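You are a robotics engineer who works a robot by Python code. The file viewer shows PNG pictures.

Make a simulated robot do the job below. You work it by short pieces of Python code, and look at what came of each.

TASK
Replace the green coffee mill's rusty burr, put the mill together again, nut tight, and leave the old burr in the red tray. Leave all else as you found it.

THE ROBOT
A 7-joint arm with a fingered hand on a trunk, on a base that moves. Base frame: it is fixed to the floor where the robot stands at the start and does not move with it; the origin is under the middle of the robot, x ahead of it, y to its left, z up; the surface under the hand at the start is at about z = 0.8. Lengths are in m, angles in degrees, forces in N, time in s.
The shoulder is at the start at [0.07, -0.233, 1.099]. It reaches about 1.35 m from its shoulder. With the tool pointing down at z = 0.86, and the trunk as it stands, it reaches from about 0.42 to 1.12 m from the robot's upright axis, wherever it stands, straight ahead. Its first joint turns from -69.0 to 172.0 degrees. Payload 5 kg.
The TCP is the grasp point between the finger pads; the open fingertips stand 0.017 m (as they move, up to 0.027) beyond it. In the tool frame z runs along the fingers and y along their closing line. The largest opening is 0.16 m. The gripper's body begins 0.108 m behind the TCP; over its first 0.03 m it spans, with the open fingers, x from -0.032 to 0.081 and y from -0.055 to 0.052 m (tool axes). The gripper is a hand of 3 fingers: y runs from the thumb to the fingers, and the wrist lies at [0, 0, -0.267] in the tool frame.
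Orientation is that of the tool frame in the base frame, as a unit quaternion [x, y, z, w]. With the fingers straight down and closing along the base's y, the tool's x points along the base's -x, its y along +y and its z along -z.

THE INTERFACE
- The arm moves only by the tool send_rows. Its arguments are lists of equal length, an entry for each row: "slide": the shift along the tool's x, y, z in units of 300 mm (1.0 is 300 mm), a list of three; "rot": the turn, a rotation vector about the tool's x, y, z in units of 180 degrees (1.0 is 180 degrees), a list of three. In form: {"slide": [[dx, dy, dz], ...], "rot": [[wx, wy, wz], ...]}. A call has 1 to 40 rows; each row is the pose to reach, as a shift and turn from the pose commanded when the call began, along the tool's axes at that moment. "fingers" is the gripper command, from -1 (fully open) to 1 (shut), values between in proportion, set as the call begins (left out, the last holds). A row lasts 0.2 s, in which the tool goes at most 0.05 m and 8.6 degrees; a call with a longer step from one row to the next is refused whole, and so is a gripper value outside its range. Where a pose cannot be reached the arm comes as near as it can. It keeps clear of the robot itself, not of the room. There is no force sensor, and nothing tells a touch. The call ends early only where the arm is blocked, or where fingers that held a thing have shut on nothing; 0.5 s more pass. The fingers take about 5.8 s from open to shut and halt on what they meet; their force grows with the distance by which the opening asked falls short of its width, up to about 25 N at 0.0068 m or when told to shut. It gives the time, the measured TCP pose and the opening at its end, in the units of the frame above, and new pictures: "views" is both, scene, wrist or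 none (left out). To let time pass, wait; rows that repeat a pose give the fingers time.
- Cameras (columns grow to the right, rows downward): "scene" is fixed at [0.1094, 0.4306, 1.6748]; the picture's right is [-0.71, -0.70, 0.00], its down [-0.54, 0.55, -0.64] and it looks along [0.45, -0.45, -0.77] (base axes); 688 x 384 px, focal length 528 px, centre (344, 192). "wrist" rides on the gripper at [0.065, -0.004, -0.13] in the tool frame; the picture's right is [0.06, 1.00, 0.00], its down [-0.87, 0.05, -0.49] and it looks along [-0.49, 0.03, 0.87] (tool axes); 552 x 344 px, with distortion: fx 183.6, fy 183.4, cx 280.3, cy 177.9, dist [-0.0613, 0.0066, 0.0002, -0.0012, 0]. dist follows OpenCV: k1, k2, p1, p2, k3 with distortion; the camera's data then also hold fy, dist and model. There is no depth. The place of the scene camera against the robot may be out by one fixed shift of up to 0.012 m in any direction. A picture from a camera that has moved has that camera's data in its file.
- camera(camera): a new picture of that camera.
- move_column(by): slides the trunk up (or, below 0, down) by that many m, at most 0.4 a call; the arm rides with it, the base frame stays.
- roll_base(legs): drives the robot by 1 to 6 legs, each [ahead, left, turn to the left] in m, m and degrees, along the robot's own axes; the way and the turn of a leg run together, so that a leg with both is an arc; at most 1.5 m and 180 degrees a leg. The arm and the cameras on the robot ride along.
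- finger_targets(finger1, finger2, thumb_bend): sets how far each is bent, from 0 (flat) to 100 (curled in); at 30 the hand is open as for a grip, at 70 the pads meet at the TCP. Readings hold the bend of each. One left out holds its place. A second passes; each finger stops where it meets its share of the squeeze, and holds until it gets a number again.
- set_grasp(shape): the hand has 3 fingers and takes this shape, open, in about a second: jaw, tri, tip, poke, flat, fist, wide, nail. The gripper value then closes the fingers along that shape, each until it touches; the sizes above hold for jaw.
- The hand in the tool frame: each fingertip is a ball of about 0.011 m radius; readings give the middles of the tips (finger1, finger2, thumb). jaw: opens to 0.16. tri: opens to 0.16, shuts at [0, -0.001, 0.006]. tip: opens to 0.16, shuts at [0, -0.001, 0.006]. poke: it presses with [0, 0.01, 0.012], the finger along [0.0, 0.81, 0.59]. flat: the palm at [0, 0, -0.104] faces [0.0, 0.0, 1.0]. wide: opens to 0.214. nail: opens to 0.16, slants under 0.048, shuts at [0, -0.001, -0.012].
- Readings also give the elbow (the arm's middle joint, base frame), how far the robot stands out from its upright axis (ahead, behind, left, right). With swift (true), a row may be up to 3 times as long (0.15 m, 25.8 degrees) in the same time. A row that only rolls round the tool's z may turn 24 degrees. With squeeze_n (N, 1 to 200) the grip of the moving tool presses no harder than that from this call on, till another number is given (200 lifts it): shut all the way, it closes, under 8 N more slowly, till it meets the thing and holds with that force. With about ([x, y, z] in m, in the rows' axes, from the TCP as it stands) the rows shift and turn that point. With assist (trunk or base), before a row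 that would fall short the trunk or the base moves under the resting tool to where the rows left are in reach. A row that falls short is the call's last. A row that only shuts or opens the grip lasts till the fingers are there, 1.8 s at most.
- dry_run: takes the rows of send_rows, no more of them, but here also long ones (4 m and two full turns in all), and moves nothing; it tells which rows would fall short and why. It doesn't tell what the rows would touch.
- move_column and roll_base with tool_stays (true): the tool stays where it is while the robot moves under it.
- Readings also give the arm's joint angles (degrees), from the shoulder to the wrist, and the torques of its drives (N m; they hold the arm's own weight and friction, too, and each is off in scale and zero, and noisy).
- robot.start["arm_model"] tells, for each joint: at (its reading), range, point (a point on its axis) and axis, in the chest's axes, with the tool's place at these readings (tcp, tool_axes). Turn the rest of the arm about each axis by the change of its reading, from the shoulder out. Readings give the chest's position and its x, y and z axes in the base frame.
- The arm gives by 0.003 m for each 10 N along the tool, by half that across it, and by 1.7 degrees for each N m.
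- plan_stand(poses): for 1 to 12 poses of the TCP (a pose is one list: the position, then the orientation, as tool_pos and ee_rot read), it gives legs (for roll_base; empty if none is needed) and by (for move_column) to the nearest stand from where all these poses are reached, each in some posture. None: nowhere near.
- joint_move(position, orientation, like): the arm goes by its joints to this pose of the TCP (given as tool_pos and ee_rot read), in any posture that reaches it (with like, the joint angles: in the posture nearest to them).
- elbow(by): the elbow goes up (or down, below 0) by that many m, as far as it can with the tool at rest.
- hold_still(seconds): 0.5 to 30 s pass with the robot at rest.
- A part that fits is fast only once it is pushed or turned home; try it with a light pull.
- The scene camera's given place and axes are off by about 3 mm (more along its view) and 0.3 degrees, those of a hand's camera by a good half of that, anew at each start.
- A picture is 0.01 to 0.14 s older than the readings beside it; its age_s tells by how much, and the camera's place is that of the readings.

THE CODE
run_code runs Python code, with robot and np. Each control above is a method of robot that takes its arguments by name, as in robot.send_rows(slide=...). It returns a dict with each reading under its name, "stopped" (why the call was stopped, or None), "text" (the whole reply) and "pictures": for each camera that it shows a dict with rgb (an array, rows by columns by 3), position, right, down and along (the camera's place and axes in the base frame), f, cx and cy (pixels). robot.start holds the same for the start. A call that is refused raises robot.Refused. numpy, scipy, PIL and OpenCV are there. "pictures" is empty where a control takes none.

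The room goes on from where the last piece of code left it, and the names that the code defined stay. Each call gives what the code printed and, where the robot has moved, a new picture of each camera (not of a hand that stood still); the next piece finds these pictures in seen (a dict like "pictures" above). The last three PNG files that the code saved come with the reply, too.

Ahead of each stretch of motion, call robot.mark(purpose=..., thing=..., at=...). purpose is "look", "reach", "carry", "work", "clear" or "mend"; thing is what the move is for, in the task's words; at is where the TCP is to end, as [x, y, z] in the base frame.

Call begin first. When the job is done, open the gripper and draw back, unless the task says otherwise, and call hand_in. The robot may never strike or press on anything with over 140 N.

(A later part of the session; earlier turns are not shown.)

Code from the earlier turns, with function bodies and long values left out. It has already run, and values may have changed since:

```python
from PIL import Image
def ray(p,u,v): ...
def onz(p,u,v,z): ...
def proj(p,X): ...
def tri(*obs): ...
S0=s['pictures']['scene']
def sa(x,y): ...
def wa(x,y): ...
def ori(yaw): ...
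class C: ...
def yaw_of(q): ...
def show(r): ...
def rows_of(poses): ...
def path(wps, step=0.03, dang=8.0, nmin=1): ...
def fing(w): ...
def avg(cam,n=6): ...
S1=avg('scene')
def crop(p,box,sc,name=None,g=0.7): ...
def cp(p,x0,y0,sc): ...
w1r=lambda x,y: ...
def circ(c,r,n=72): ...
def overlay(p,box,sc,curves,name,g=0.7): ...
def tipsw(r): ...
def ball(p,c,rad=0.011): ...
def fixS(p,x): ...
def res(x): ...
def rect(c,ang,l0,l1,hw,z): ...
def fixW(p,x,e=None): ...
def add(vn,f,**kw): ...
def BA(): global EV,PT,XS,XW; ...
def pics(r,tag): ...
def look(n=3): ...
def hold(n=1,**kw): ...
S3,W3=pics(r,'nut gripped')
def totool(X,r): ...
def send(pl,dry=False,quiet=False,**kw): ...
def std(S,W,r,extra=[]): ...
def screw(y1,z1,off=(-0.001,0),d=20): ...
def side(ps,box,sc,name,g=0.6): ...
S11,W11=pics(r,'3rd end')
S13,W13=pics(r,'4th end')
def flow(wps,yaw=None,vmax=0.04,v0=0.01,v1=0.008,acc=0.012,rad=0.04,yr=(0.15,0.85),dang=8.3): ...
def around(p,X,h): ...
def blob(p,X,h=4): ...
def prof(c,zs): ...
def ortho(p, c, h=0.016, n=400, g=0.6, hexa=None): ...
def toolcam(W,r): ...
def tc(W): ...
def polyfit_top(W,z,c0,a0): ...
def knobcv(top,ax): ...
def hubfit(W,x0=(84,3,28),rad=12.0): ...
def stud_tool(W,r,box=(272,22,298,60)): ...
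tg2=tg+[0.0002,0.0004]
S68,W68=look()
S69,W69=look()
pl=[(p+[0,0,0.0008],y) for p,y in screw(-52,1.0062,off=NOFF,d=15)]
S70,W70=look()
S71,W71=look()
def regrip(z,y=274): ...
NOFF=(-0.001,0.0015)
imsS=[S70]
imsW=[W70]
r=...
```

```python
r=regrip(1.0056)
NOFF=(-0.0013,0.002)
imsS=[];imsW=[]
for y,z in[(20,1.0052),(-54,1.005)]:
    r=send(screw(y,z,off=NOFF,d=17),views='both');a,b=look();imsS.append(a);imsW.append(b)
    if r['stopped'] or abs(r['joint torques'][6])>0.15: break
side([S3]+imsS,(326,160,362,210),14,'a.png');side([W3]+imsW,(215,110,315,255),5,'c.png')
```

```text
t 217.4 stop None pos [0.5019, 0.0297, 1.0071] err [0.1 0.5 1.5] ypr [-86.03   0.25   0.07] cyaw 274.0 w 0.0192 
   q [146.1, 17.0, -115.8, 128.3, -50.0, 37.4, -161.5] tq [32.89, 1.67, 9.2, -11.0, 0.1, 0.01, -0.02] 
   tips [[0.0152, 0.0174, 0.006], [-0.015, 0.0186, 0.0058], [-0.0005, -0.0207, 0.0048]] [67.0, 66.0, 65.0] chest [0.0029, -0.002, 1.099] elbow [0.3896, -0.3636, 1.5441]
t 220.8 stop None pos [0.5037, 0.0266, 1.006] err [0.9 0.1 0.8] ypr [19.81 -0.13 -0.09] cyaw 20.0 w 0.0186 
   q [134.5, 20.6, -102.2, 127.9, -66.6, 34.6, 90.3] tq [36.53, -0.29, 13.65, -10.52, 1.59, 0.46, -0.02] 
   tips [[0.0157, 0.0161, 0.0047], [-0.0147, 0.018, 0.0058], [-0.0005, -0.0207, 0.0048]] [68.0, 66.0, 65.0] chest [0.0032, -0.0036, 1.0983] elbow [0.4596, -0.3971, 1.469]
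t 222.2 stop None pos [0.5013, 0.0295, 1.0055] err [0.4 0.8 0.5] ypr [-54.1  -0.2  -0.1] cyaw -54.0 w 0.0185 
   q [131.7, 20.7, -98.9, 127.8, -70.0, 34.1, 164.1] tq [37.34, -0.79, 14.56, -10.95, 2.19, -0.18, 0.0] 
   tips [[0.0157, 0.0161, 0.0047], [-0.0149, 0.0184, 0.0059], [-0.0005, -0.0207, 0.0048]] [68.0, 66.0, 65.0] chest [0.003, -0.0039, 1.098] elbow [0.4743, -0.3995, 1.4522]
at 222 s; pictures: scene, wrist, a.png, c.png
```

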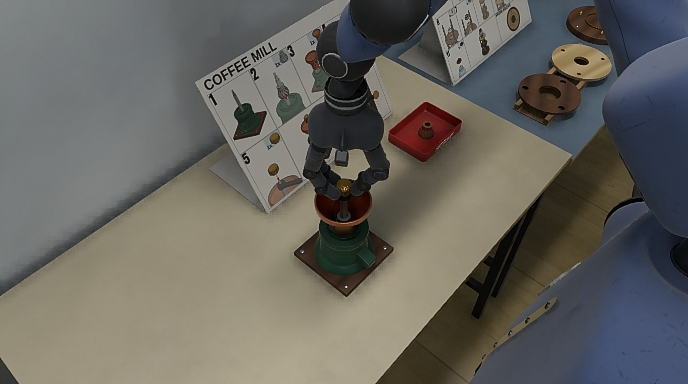

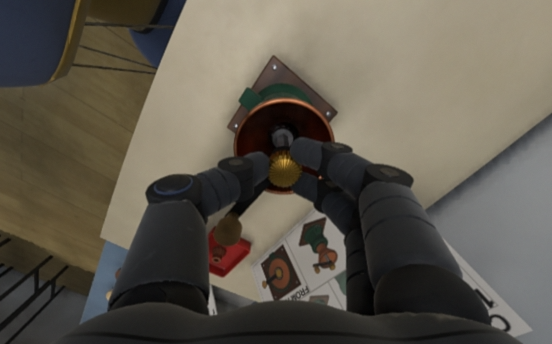

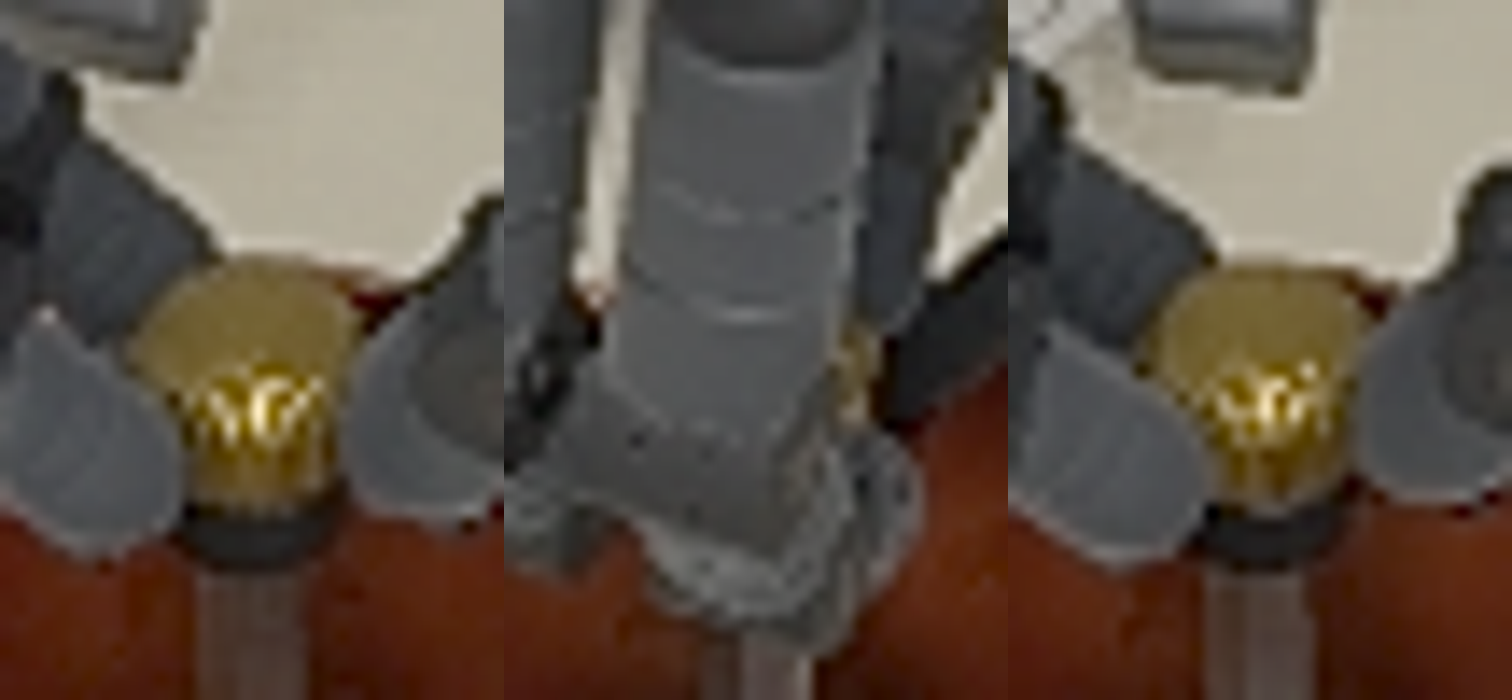

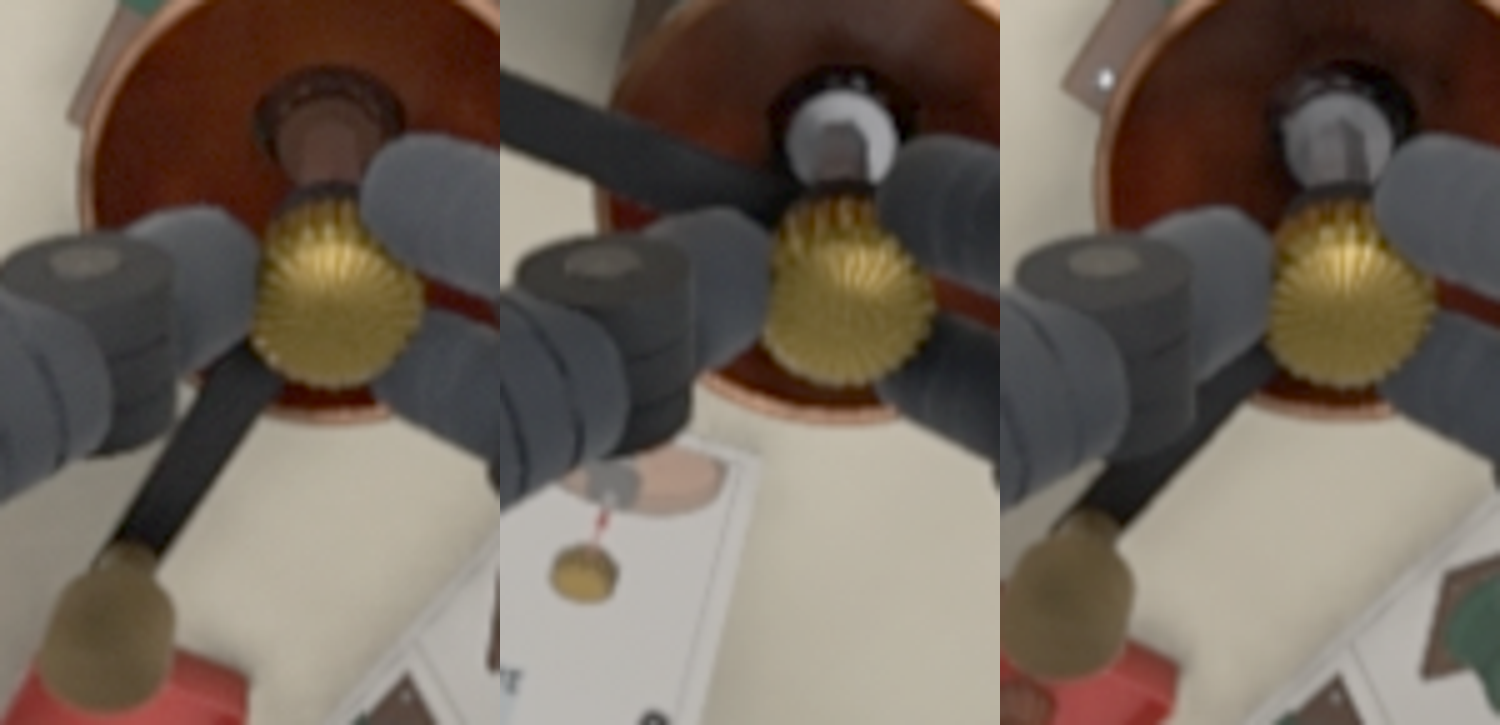

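```python
r=regrip(1.005,y=230)
imsS=[];imsW=[]
for y in[150,125,105,85,65,45,25]:
    r=send(screw(y,1.0048,off=NOFF,d=14 if y==150 else 7),views='both');a,b=look();imsS.append(a);imsW.append(b)
    if r['stopped'] or abs(r['joint torques'][6])>0.15: break
side([S3]+imsS[-2:],(326,160,362,210),14,'a.png');side(imsW[-3:],(250,130,315,200),8,'c.png')
```

```text
t 228.6 stop None pos [0.5026, 0.0321, 1.0068] err [0.1 2.  1.8] ypr [-129.95    0.26    0.01] cyaw 230.0 w 0.0181 
   q [143.8, 17.6, -113.2, 128.1, -53.3, 37.0, -118.0] tq [33.66, 2.0, 9.01, -11.53, -0.37, -0.21, 0.0] 
   tips [[0.0149, 0.0179, 0.0061], [-0.0151, 0.0178, 0.006], [-0.0006, -0.0194, 0.0051]] [67.0, 66.0, 65.0] chest [0.0024, -0.0017, 1.0981] elbow [0.4041, -0.3703, 1.5293]
t 230.2 stop None pos [0.5064, 0.0306, 1.0062] err [1.  0.7 1.4] ypr [149.98  -0.11  -0.03] cyaw 150.0 w 0.0174 
   q [140.2, 18.8, -109.0, 127.7, -58.6, 35.8, -38.9] tq [34.73, 1.5, 9.79, -8.95, -0.18, 0.67, 0.01] 
   tips [[0.0153, 0.0171, 0.0062], [-0.0151, 0.0178, 0.006], [-0.0006, -0.0194, 0.0051]] [67.0, 66.0, 65.0] chest [0.004, -0.0028, 1.0993] elbow [0.4239, -0.3807, 1.508]
t 231.4 stop None pos [0.5058, 0.0303, 1.0056] err [0.1 1.4 0.8] ypr [124.87  -0.11   0.46] cyaw 125.0 w 0.0174 
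   q [138.8, 19.6, -107.5, 127.7, -60.3, 35.4, -14.2] tq [34.67, 0.47, 10.88, -8.81, -0.11, 1.11, -0.1] 
   tips [[0.0143, 0.0165, 0.0041], [-0.0151, 0.0178, 0.006], [-0.0006, -0.0194, 0.0051]] [67.0, 66.0, 65.0] chest [0.0042, -0.0031, 1.0996] elbow [0.4354, -0.3878, 1.4978]
t 232.3 stop None pos [0.5071, 0.0281, 1.0056] err [1.5 0.  0.8] ypr [105.28  -0.3    0.2 ] cyaw 105.0 w 0.0173 
   q [137.8, 19.8, -106.3, 127.7, -61.9, 35.2, 5.2] tq [35.67, 0.9, 11.93, -8.59, 0.29, 1.46, -0.01] 
   tips [[0.0143, 0.0165, 0.0041], [-0.0151, 0.0178, 0.006], [0.0007, -0.0208, 0.0055]] [67.0, 66.0, 65.0] chest [0.0045, -0.0033, 1.0995] elbow [0.4409, -0.3908, 1.4929]
t 233.2 stop None pos [0.5061, 0.0277, 1.0065] err [0.9 0.4 1.7] ypr [85.22 -0.25  0.23] cyaw 85.0 w 0.0169 
   q [136.9, 20.1, -105.2, 127.8, -63.1, 35.1, 24.9] tq [35.74, -0.17, 12.76, -8.42, 0.81, 1.66, 0.05] 
   tips [[0.015, 0.0156, 0.005], [-0.0151, 0.0178, 0.006], [0.0007, -0.0208, 0.0055]] [67.0, 66.0, 65.0] chest [0.0046, -0.0026, 1.0992] elbow [0.4483, -0.3927, 1.4852]
t 234.1 stop None pos [0.5053, 0.0257, 1.0055] err [ 0.7 -1.1  0.7] ypr [65.   -0.13  0.22] cyaw 65.0 w 0.0166 
   q [136.1, 20.4, -104.2, 127.9, -64.3, 35.0, 45.1] tq [35.31, -1.05, 13.26, -8.1, 1.36, 1.66, 0.03] 
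   tips [[0.0155, 0.0144, 0.0047], [-0.0151, 0.0178, 0.006], [0.0007, -0.0208, 0.0055]] [68.0, 66.0, 65.0] chest [0.0048, -0.0029, 1.0989] elbow [0.4484, -0.3929, 1.4812]
t 235.0 stop None pos [0.5045, 0.0257, 1.0066] err [ 0.7 -0.8  1.8] ypr [45.18 -0.32  0.13] cyaw 45.0 w 0.0163 
   q [135.2, 20.5, -103.2, 127.9, -65.4, 34.8, 64.9] tq [36.2, -0.9, 14.2, -10.63, 1.81, 0.63, 0.21] 
   tips [[0.0155, 0.0144, 0.0047], [-0.0154, 0.0183, 0.0061], [0.0007, -0.0208, 0.0055]] [68.0, 66.0, 65.0] chest [0.0049, -0.004, 1.0995] elbow [0.4545, -0.3946, 1.4749]
at 235 s; pictures: scene, wrist, a.png, c.png
```

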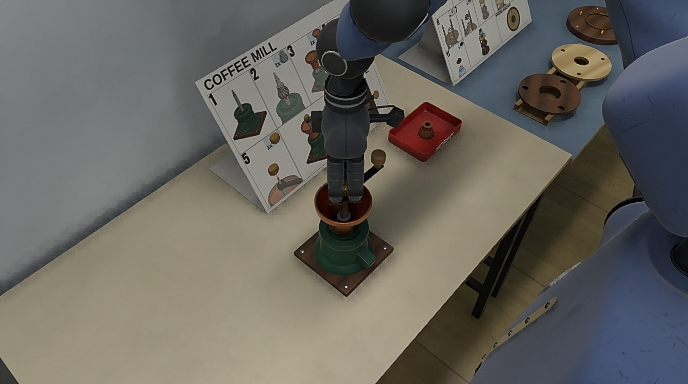

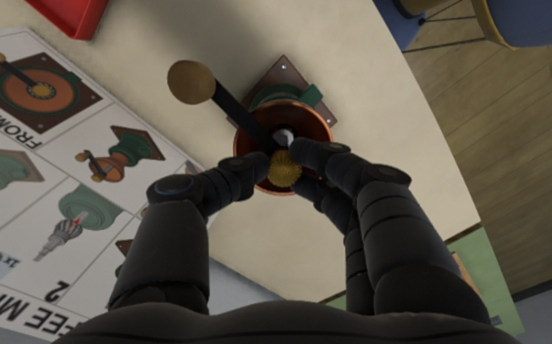

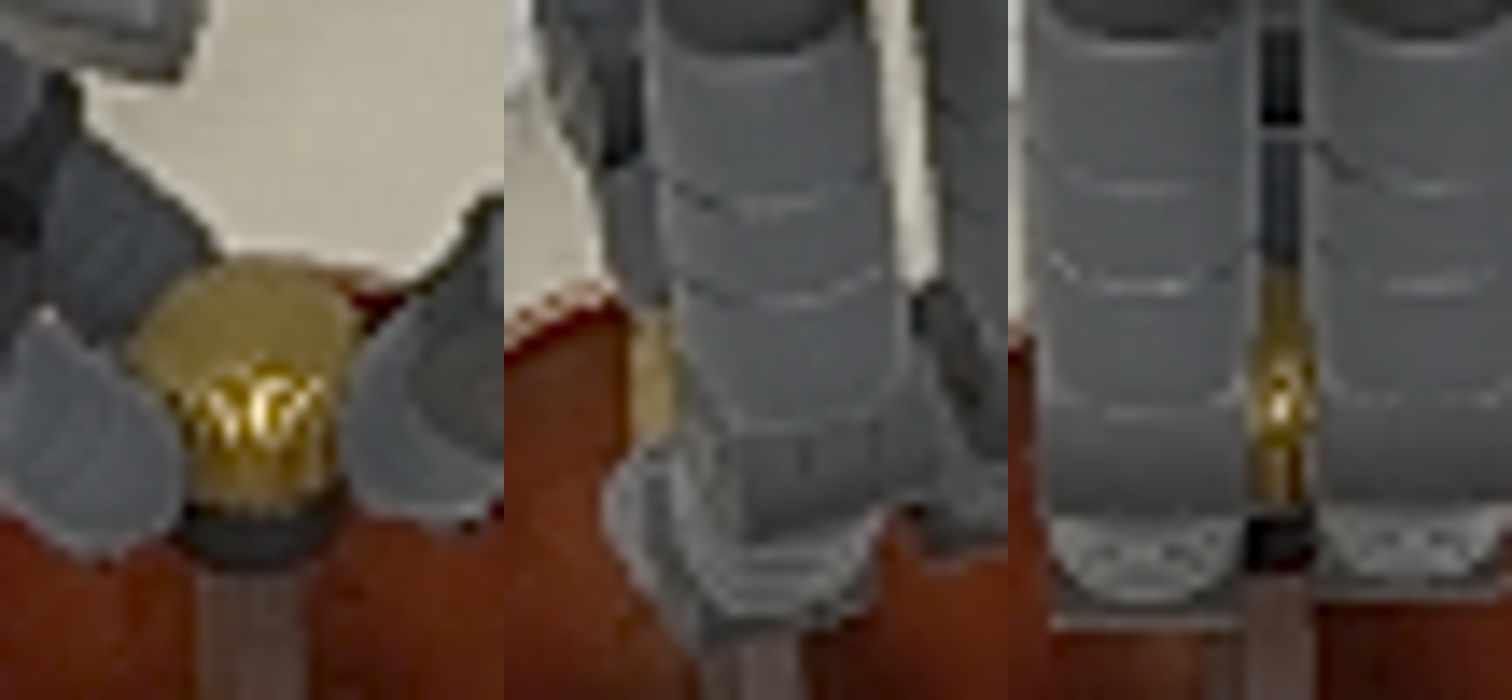

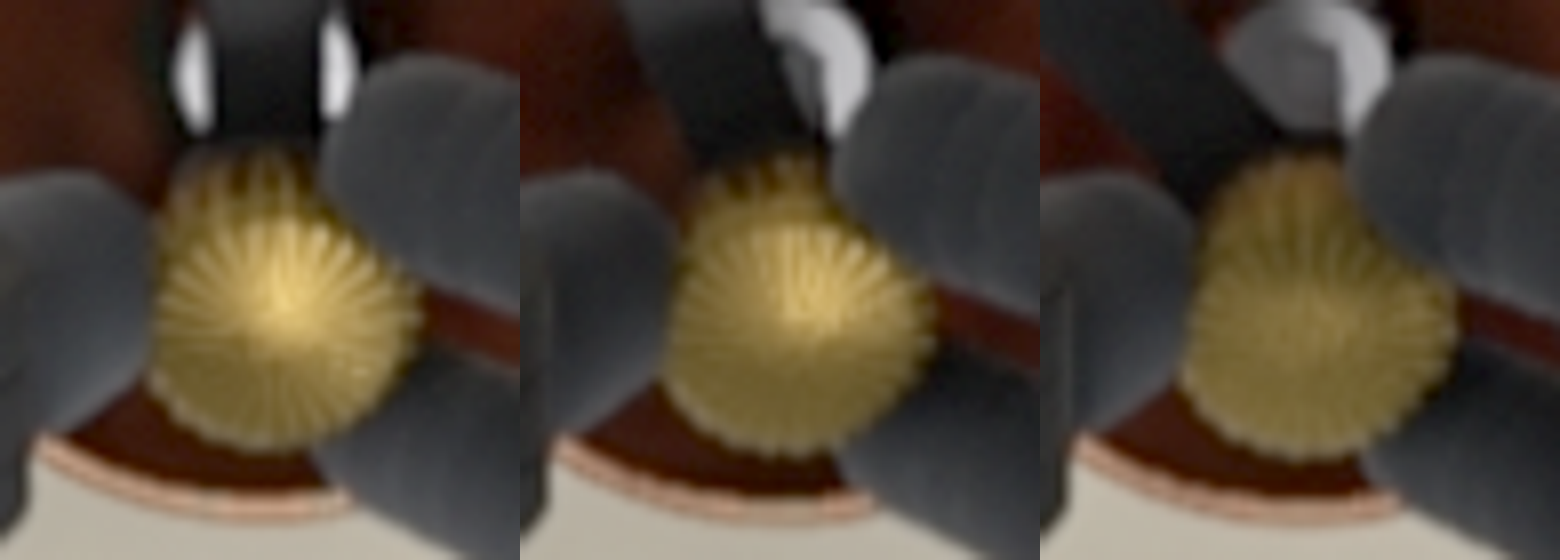

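```python
for y in[33,21]:
    r=send(screw(y,1.0048,off=NOFF,d=4),views='both');a,b=look();imsS.append(a);imsW.append(b)
    if r['stopped'] or abs(r['joint torques'][6])>0.6: break
side([S0]+imsS[-3:],(326,140,392,210),6.5,'a.png');side(imsW[-3:],(260,143,310,193),11,'c.png')
```

```text
t 236.0 stop None pos [0.503, 0.0257, 1.0059] err [-0.3 -0.7  1.1] ypr [33.35 -0.11  0.03] cyaw 33.0 w 0.0163 
   q [135.0, 20.6, -102.8, 128.0, -65.8, 34.8, 76.6] tq [36.2, -0.73, 14.59, -10.08, 1.97, 0.82, 0.22] 
   tips [[0.0143, 0.0149, 0.0049], [-0.0154, 0.0183, 0.0061], [0.0007, -0.0208, 0.0055]] [69.0, 66.0, 65.0] chest [0.0052, -0.0042, 1.0994] elbow [0.4581, -0.3959, 1.477]
t 237.0 stop None pos [0.5028, 0.0245, 1.0051] err [-0.  -2.   0.3] ypr [21.56 -0.11  0.02] cyaw 21.0 w 0.0164 
   q [134.7, 20.6, -102.4, 127.9, -66.4, 34.9, 88.4] tq [36.2, -0.69, 14.04, -11.88, 1.87, -0.14, 0.4] 
   tips [[0.0143, 0.0149, 0.0049], [-0.0156, 0.0203, 0.0062], [0.0007, -0.0208, 0.0055]] [69.0, 65.0, 65.0] chest [0.0041, -0.0034, 1.0982] elbow [0.4572, -0.3987, 1.4709]
at 237 s; pictures: scene, wrist, a.png, c.png
```

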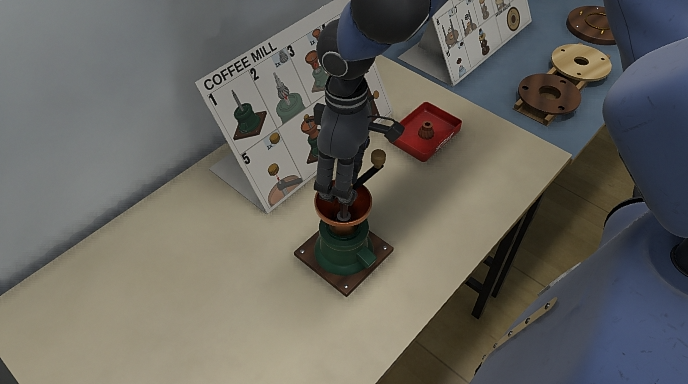

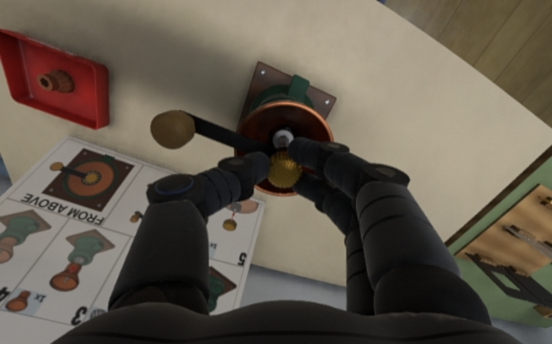

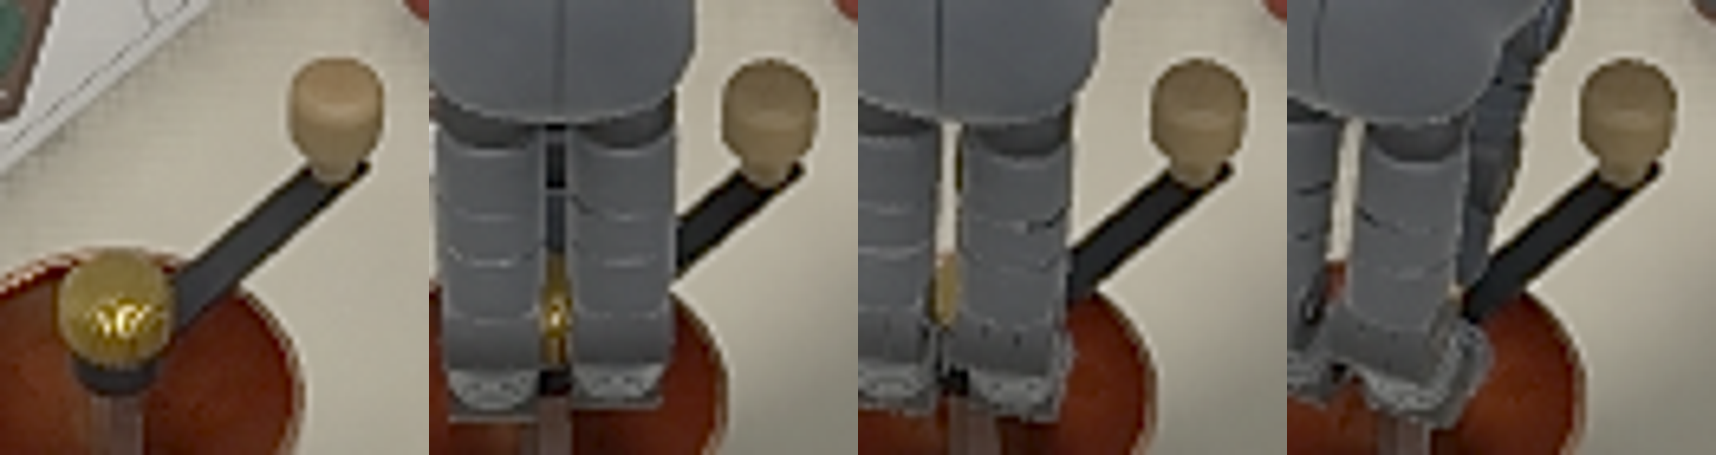

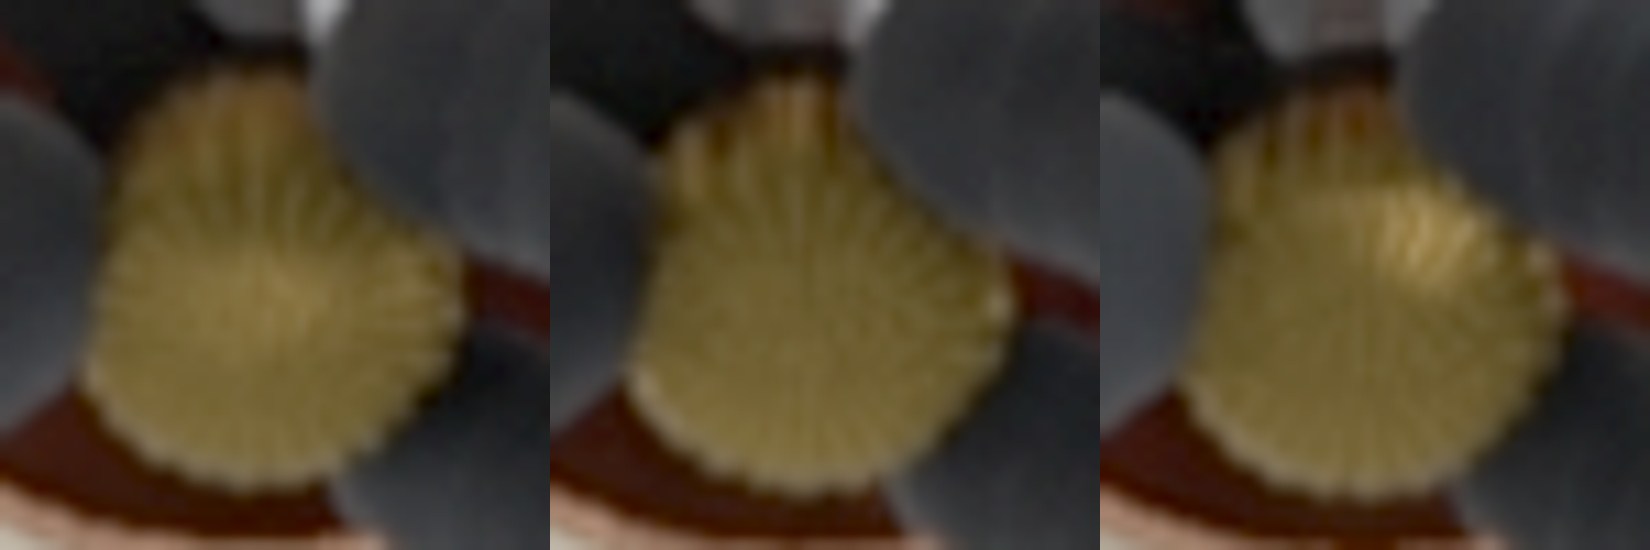

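```python
r=send(screw(10,1.0052,off=NOFF,d=3.7),views='both');a,b=look();imsS.append(a);imsW.append(b)
side([S0]+imsS[-3:],(326,140,392,210),6.5,'a.png');side(imsW[-3:],(260,143,310,193),11,'c.png')
```

```text
t 238.1 stop None pos [0.4996, 0.0265, 1.0062] err [-2.8 -0.1  1. ] ypr [10.44  0.02  0.23] cyaw 10.0 w 0.0157 
   q [133.9, 20.9, -101.4, 128.1, -67.1, 34.6, 99.8] tq [36.63, -0.25, 12.18, -13.91, 0.87, -1.73, 0.21] 
   tips [[0.0153, 0.0108, 0.0054], [-0.0145, 0.0214, 0.0062], [0.0005, -0.0202, 0.0042]] [70.0, 65.0, 66.0] chest [0.0033, -0.0032, 1.0981] elbow [0.4647, -0.3993, 1.4647]
at 238 s; pictures: scene, wrist, a.png, c.png
```

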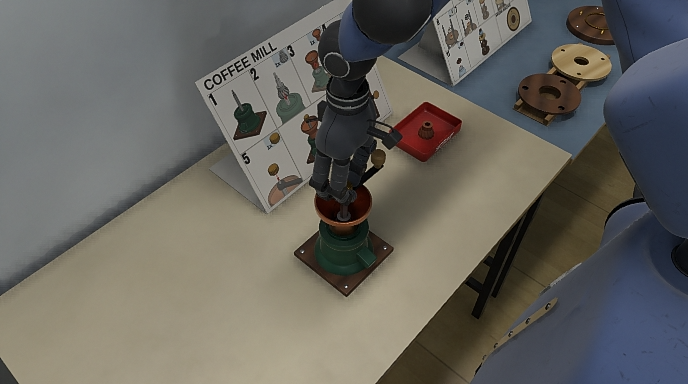

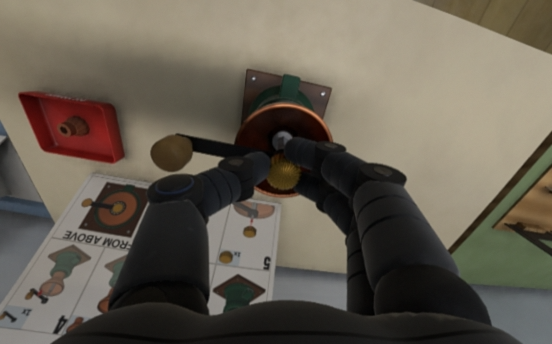

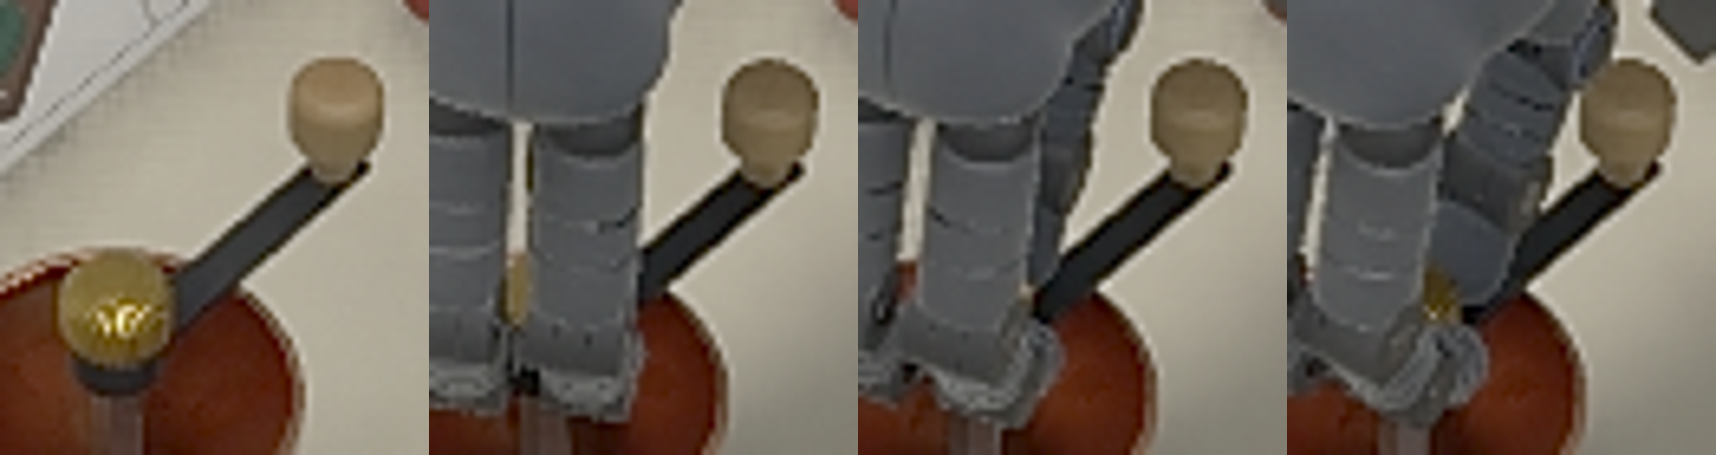

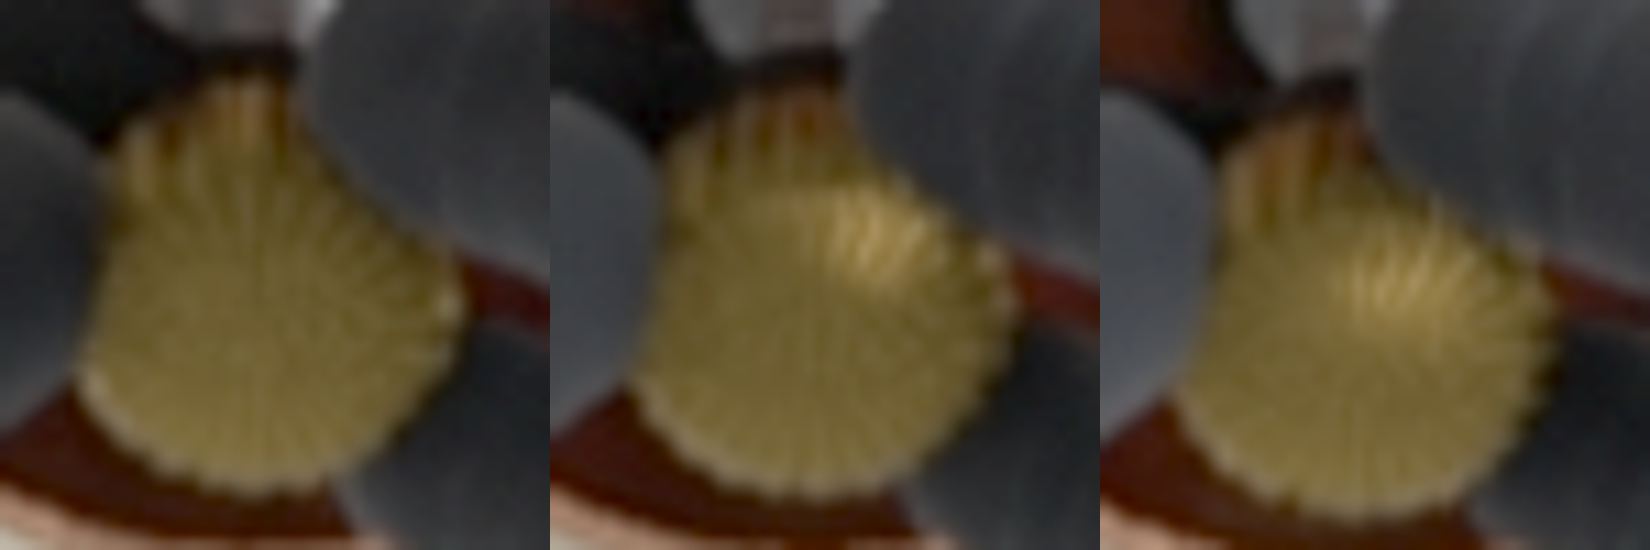

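```python
robot.mark(purpose="clear",thing="the mill's nut",at=[0.5,0.027,1.13])
r=send([(np.array([0.5015,0.0268,1.0065]),C.yaw)]*3,fingers=fing(0.042))
r=send(flow([(0.5,0.027,1.13)],v0=0.008,v1=0.012),views='both')
S80,W80=look(5)
side([S1,S80],(300,140,400,260),8,'a.png')
side([S1,S80],(326,170,362,215),20,'b.png')
Image.fromarray(np.vstack([S1['rgb'],S80['rgb'],np.clip(np.abs(S1['rgb'].astype(int)-S80['rgb'])*4,0,255).astype(np.uint8)])).save('c.png')
```

```text
t 239.2 stop None pos [0.5013, 0.0283, 1.0081] err [-0.2  1.5  1.6] ypr [10.1   0.12  0.1 ] cyaw 10.0 w 0.044 
   q [134.0, 20.8, -101.3, 127.8, -67.2, 34.9, 100.0] tq [36.25, 0.55, 11.28, -9.34, 0.3, 0.1, -0.04] 
   tips [[0.0147, 0.0325, 0.0057], [-0.0144, 0.0309, 0.0063], [0.0007, -0.0333, 0.0054]] [59.0, 60.0, 59.0] chest [0.0052, -0.0026, 1.0984] elbow [0.4611, -0.3977, 1.4685]
t 241.1 stop None pos [0.4995, 0.0267, 1.1301] err [-0.5 -0.3  0.1] ypr [10.1   0.12  0.1 ] cyaw 10.0 w 0.0428 
   q [145.8, 21.3, -102.5, 120.8, -68.1, 48.4, 93.3] tq [31.17, -0.64, 9.95, -12.31, 0.19, 0.11, 0.02] 
   tips [[0.0146, 0.031, 0.007], [-0.0144, 0.0309, 0.0063], [0.0001, -0.0335, 0.0037]] [59.0, 60.0, 59.0] chest [0.0039, -0.0014, 1.0977] elbow [0.3785, -0.4048, 1.5389]
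at 241 s; pictures: scene, wrist, a.png, b.png, c.png
```

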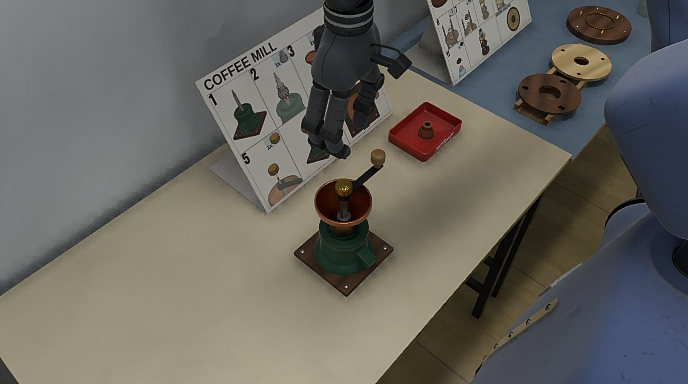

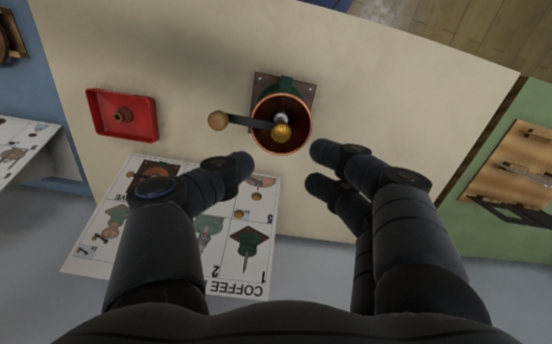

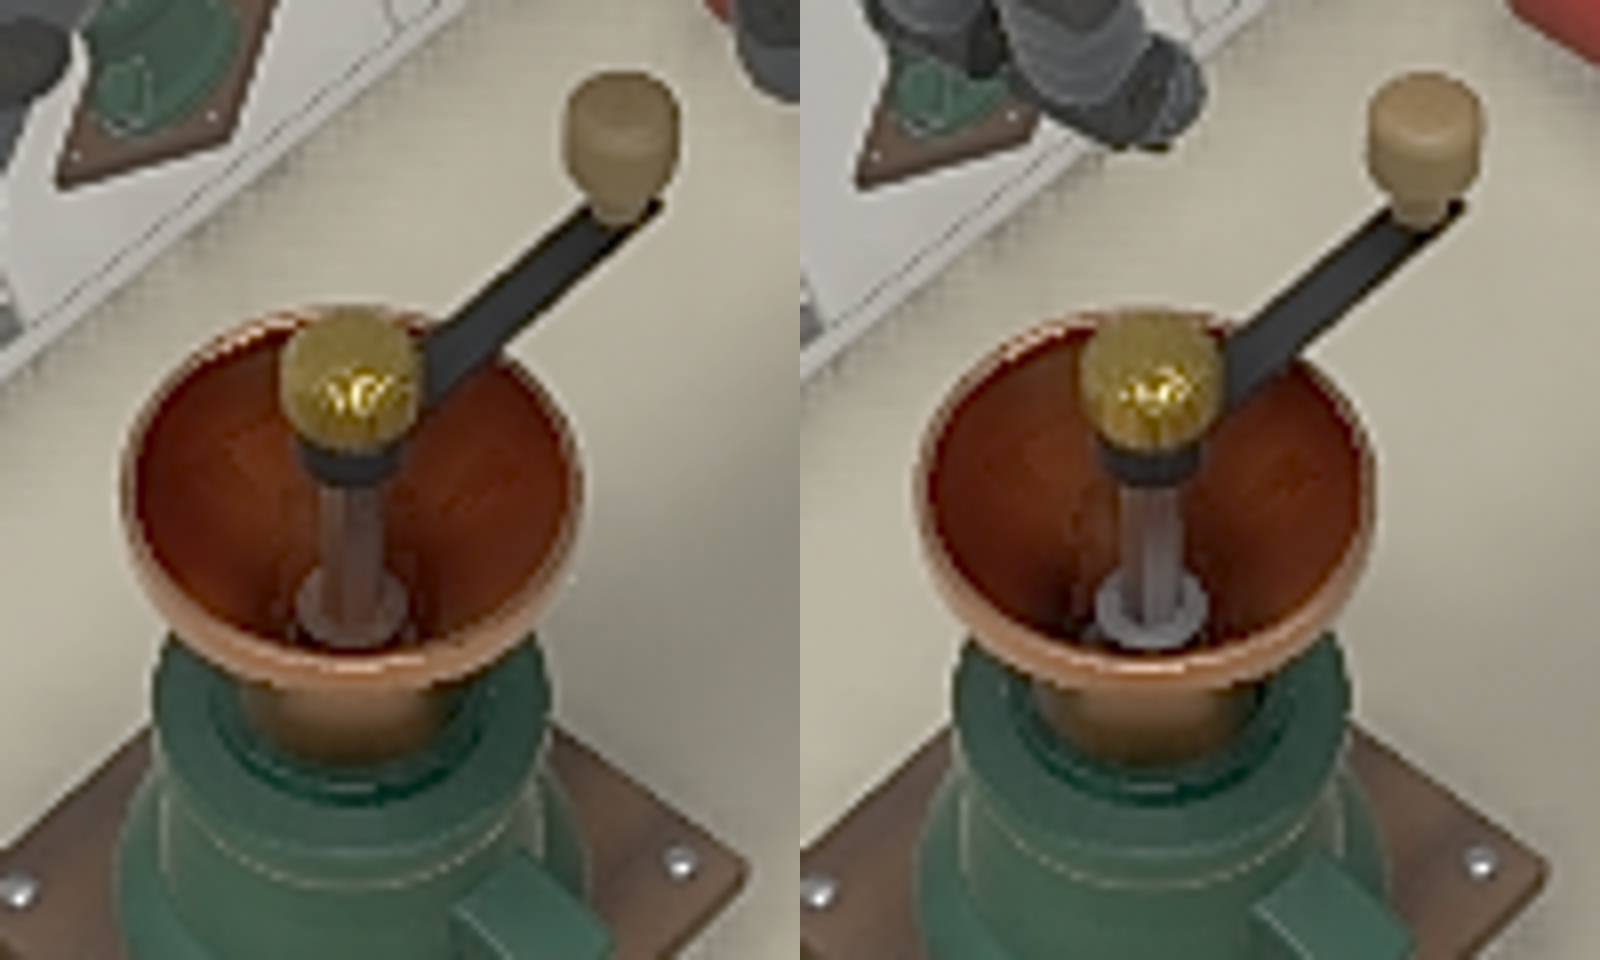

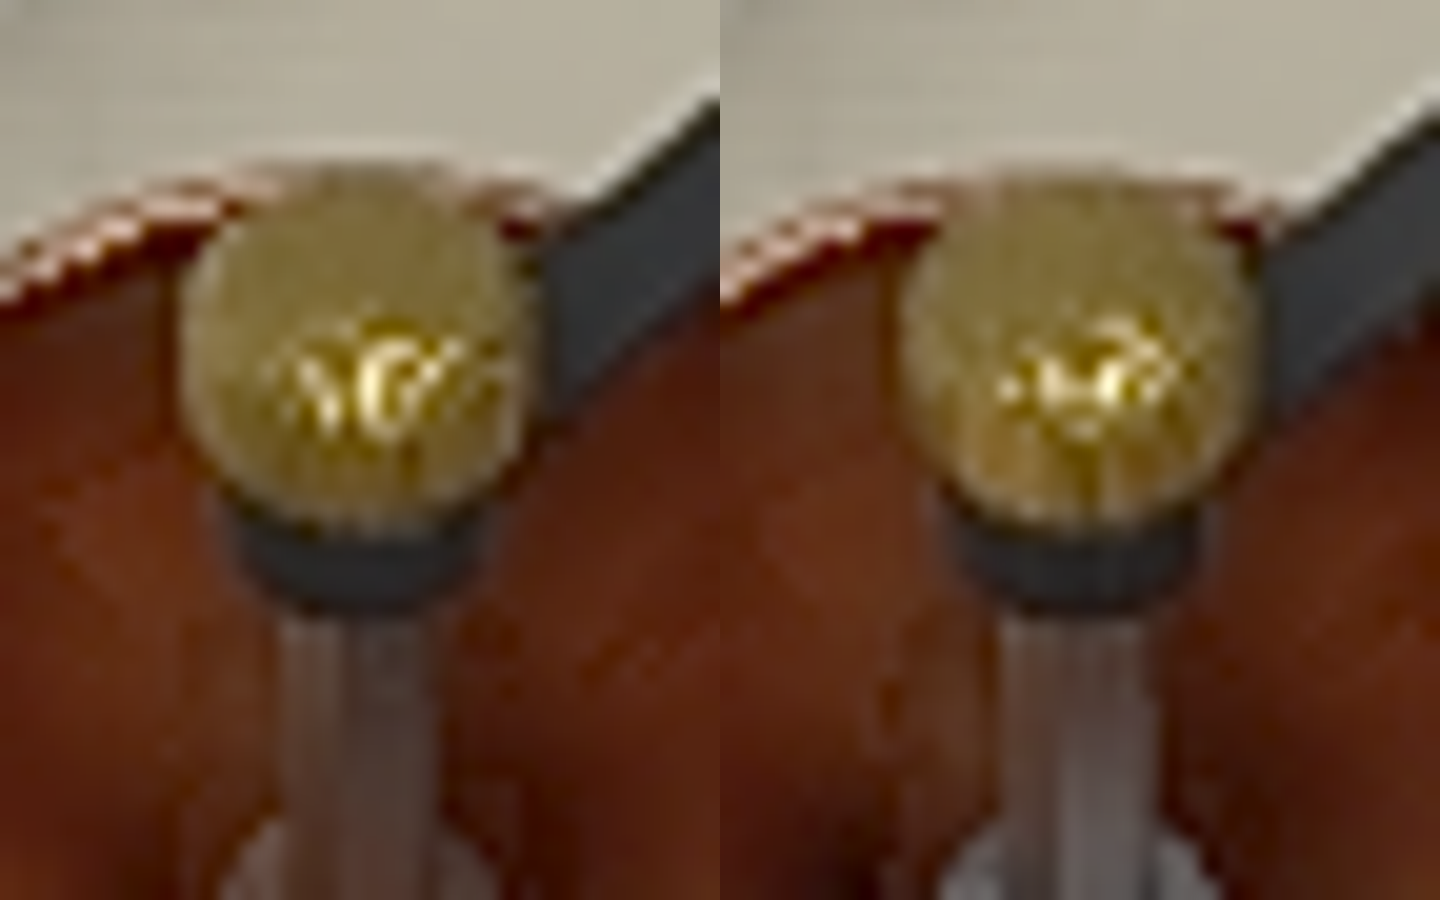

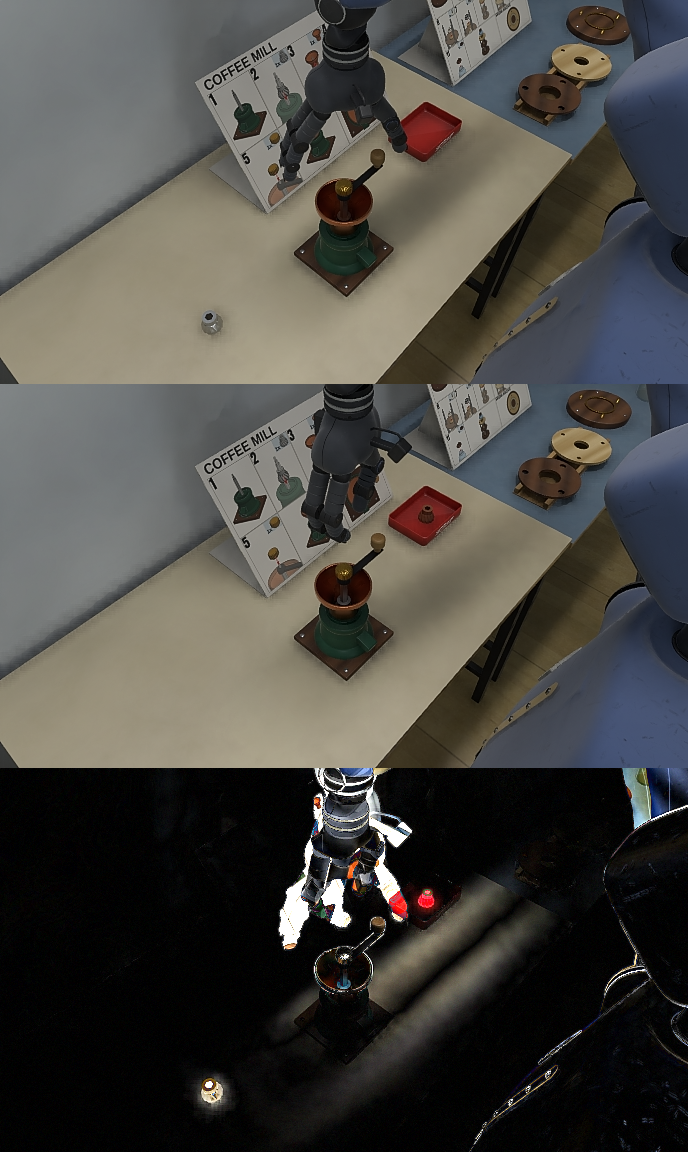

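```python
robot.mark(purpose="clear",thing="the coffee mill",at=[0.46,0.15,1.14])
r=send(flow([(0.46,0.15,1.14)],v0=0.012,v1=0.008,vmax=0.015),fingers=-1.0,views='both')
```

```text
t 243.3 stop None pos [0.4588, 0.1512, 1.1421] err [-1.2  1.2  2.1] ypr [10.1   0.11 -0.01] cyaw 10.0 w 0.1597 
   q [145.0, 9.8, -96.1, 114.6, -65.9, 49.8, 102.8] tq [30.24, 8.92, 9.86, -12.61, 0.34, 0.1, 0.03] 
   tips [[0.0157, 0.0912, 0.0054], [-0.0157, 0.0909, 0.006], [0.0001, -0.0922, 0.0052]] [30.0, 30.0, 30.0] chest [0.0035, -0.0007, 1.0988] elbow [0.3972, -0.2945, 1.5571]
at 243 s; pictures: scene, wrist
```

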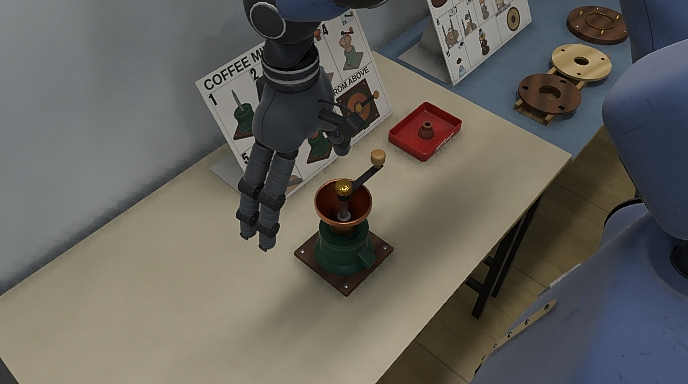

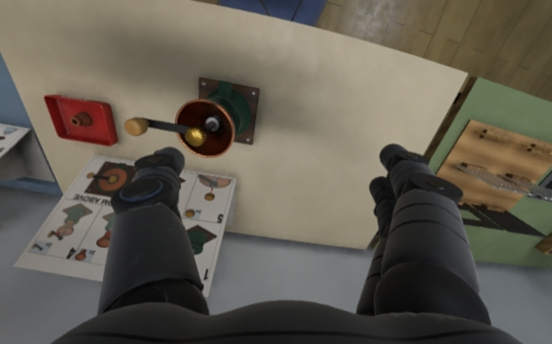

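Request:
hand_in()

```text
Handed in.
```

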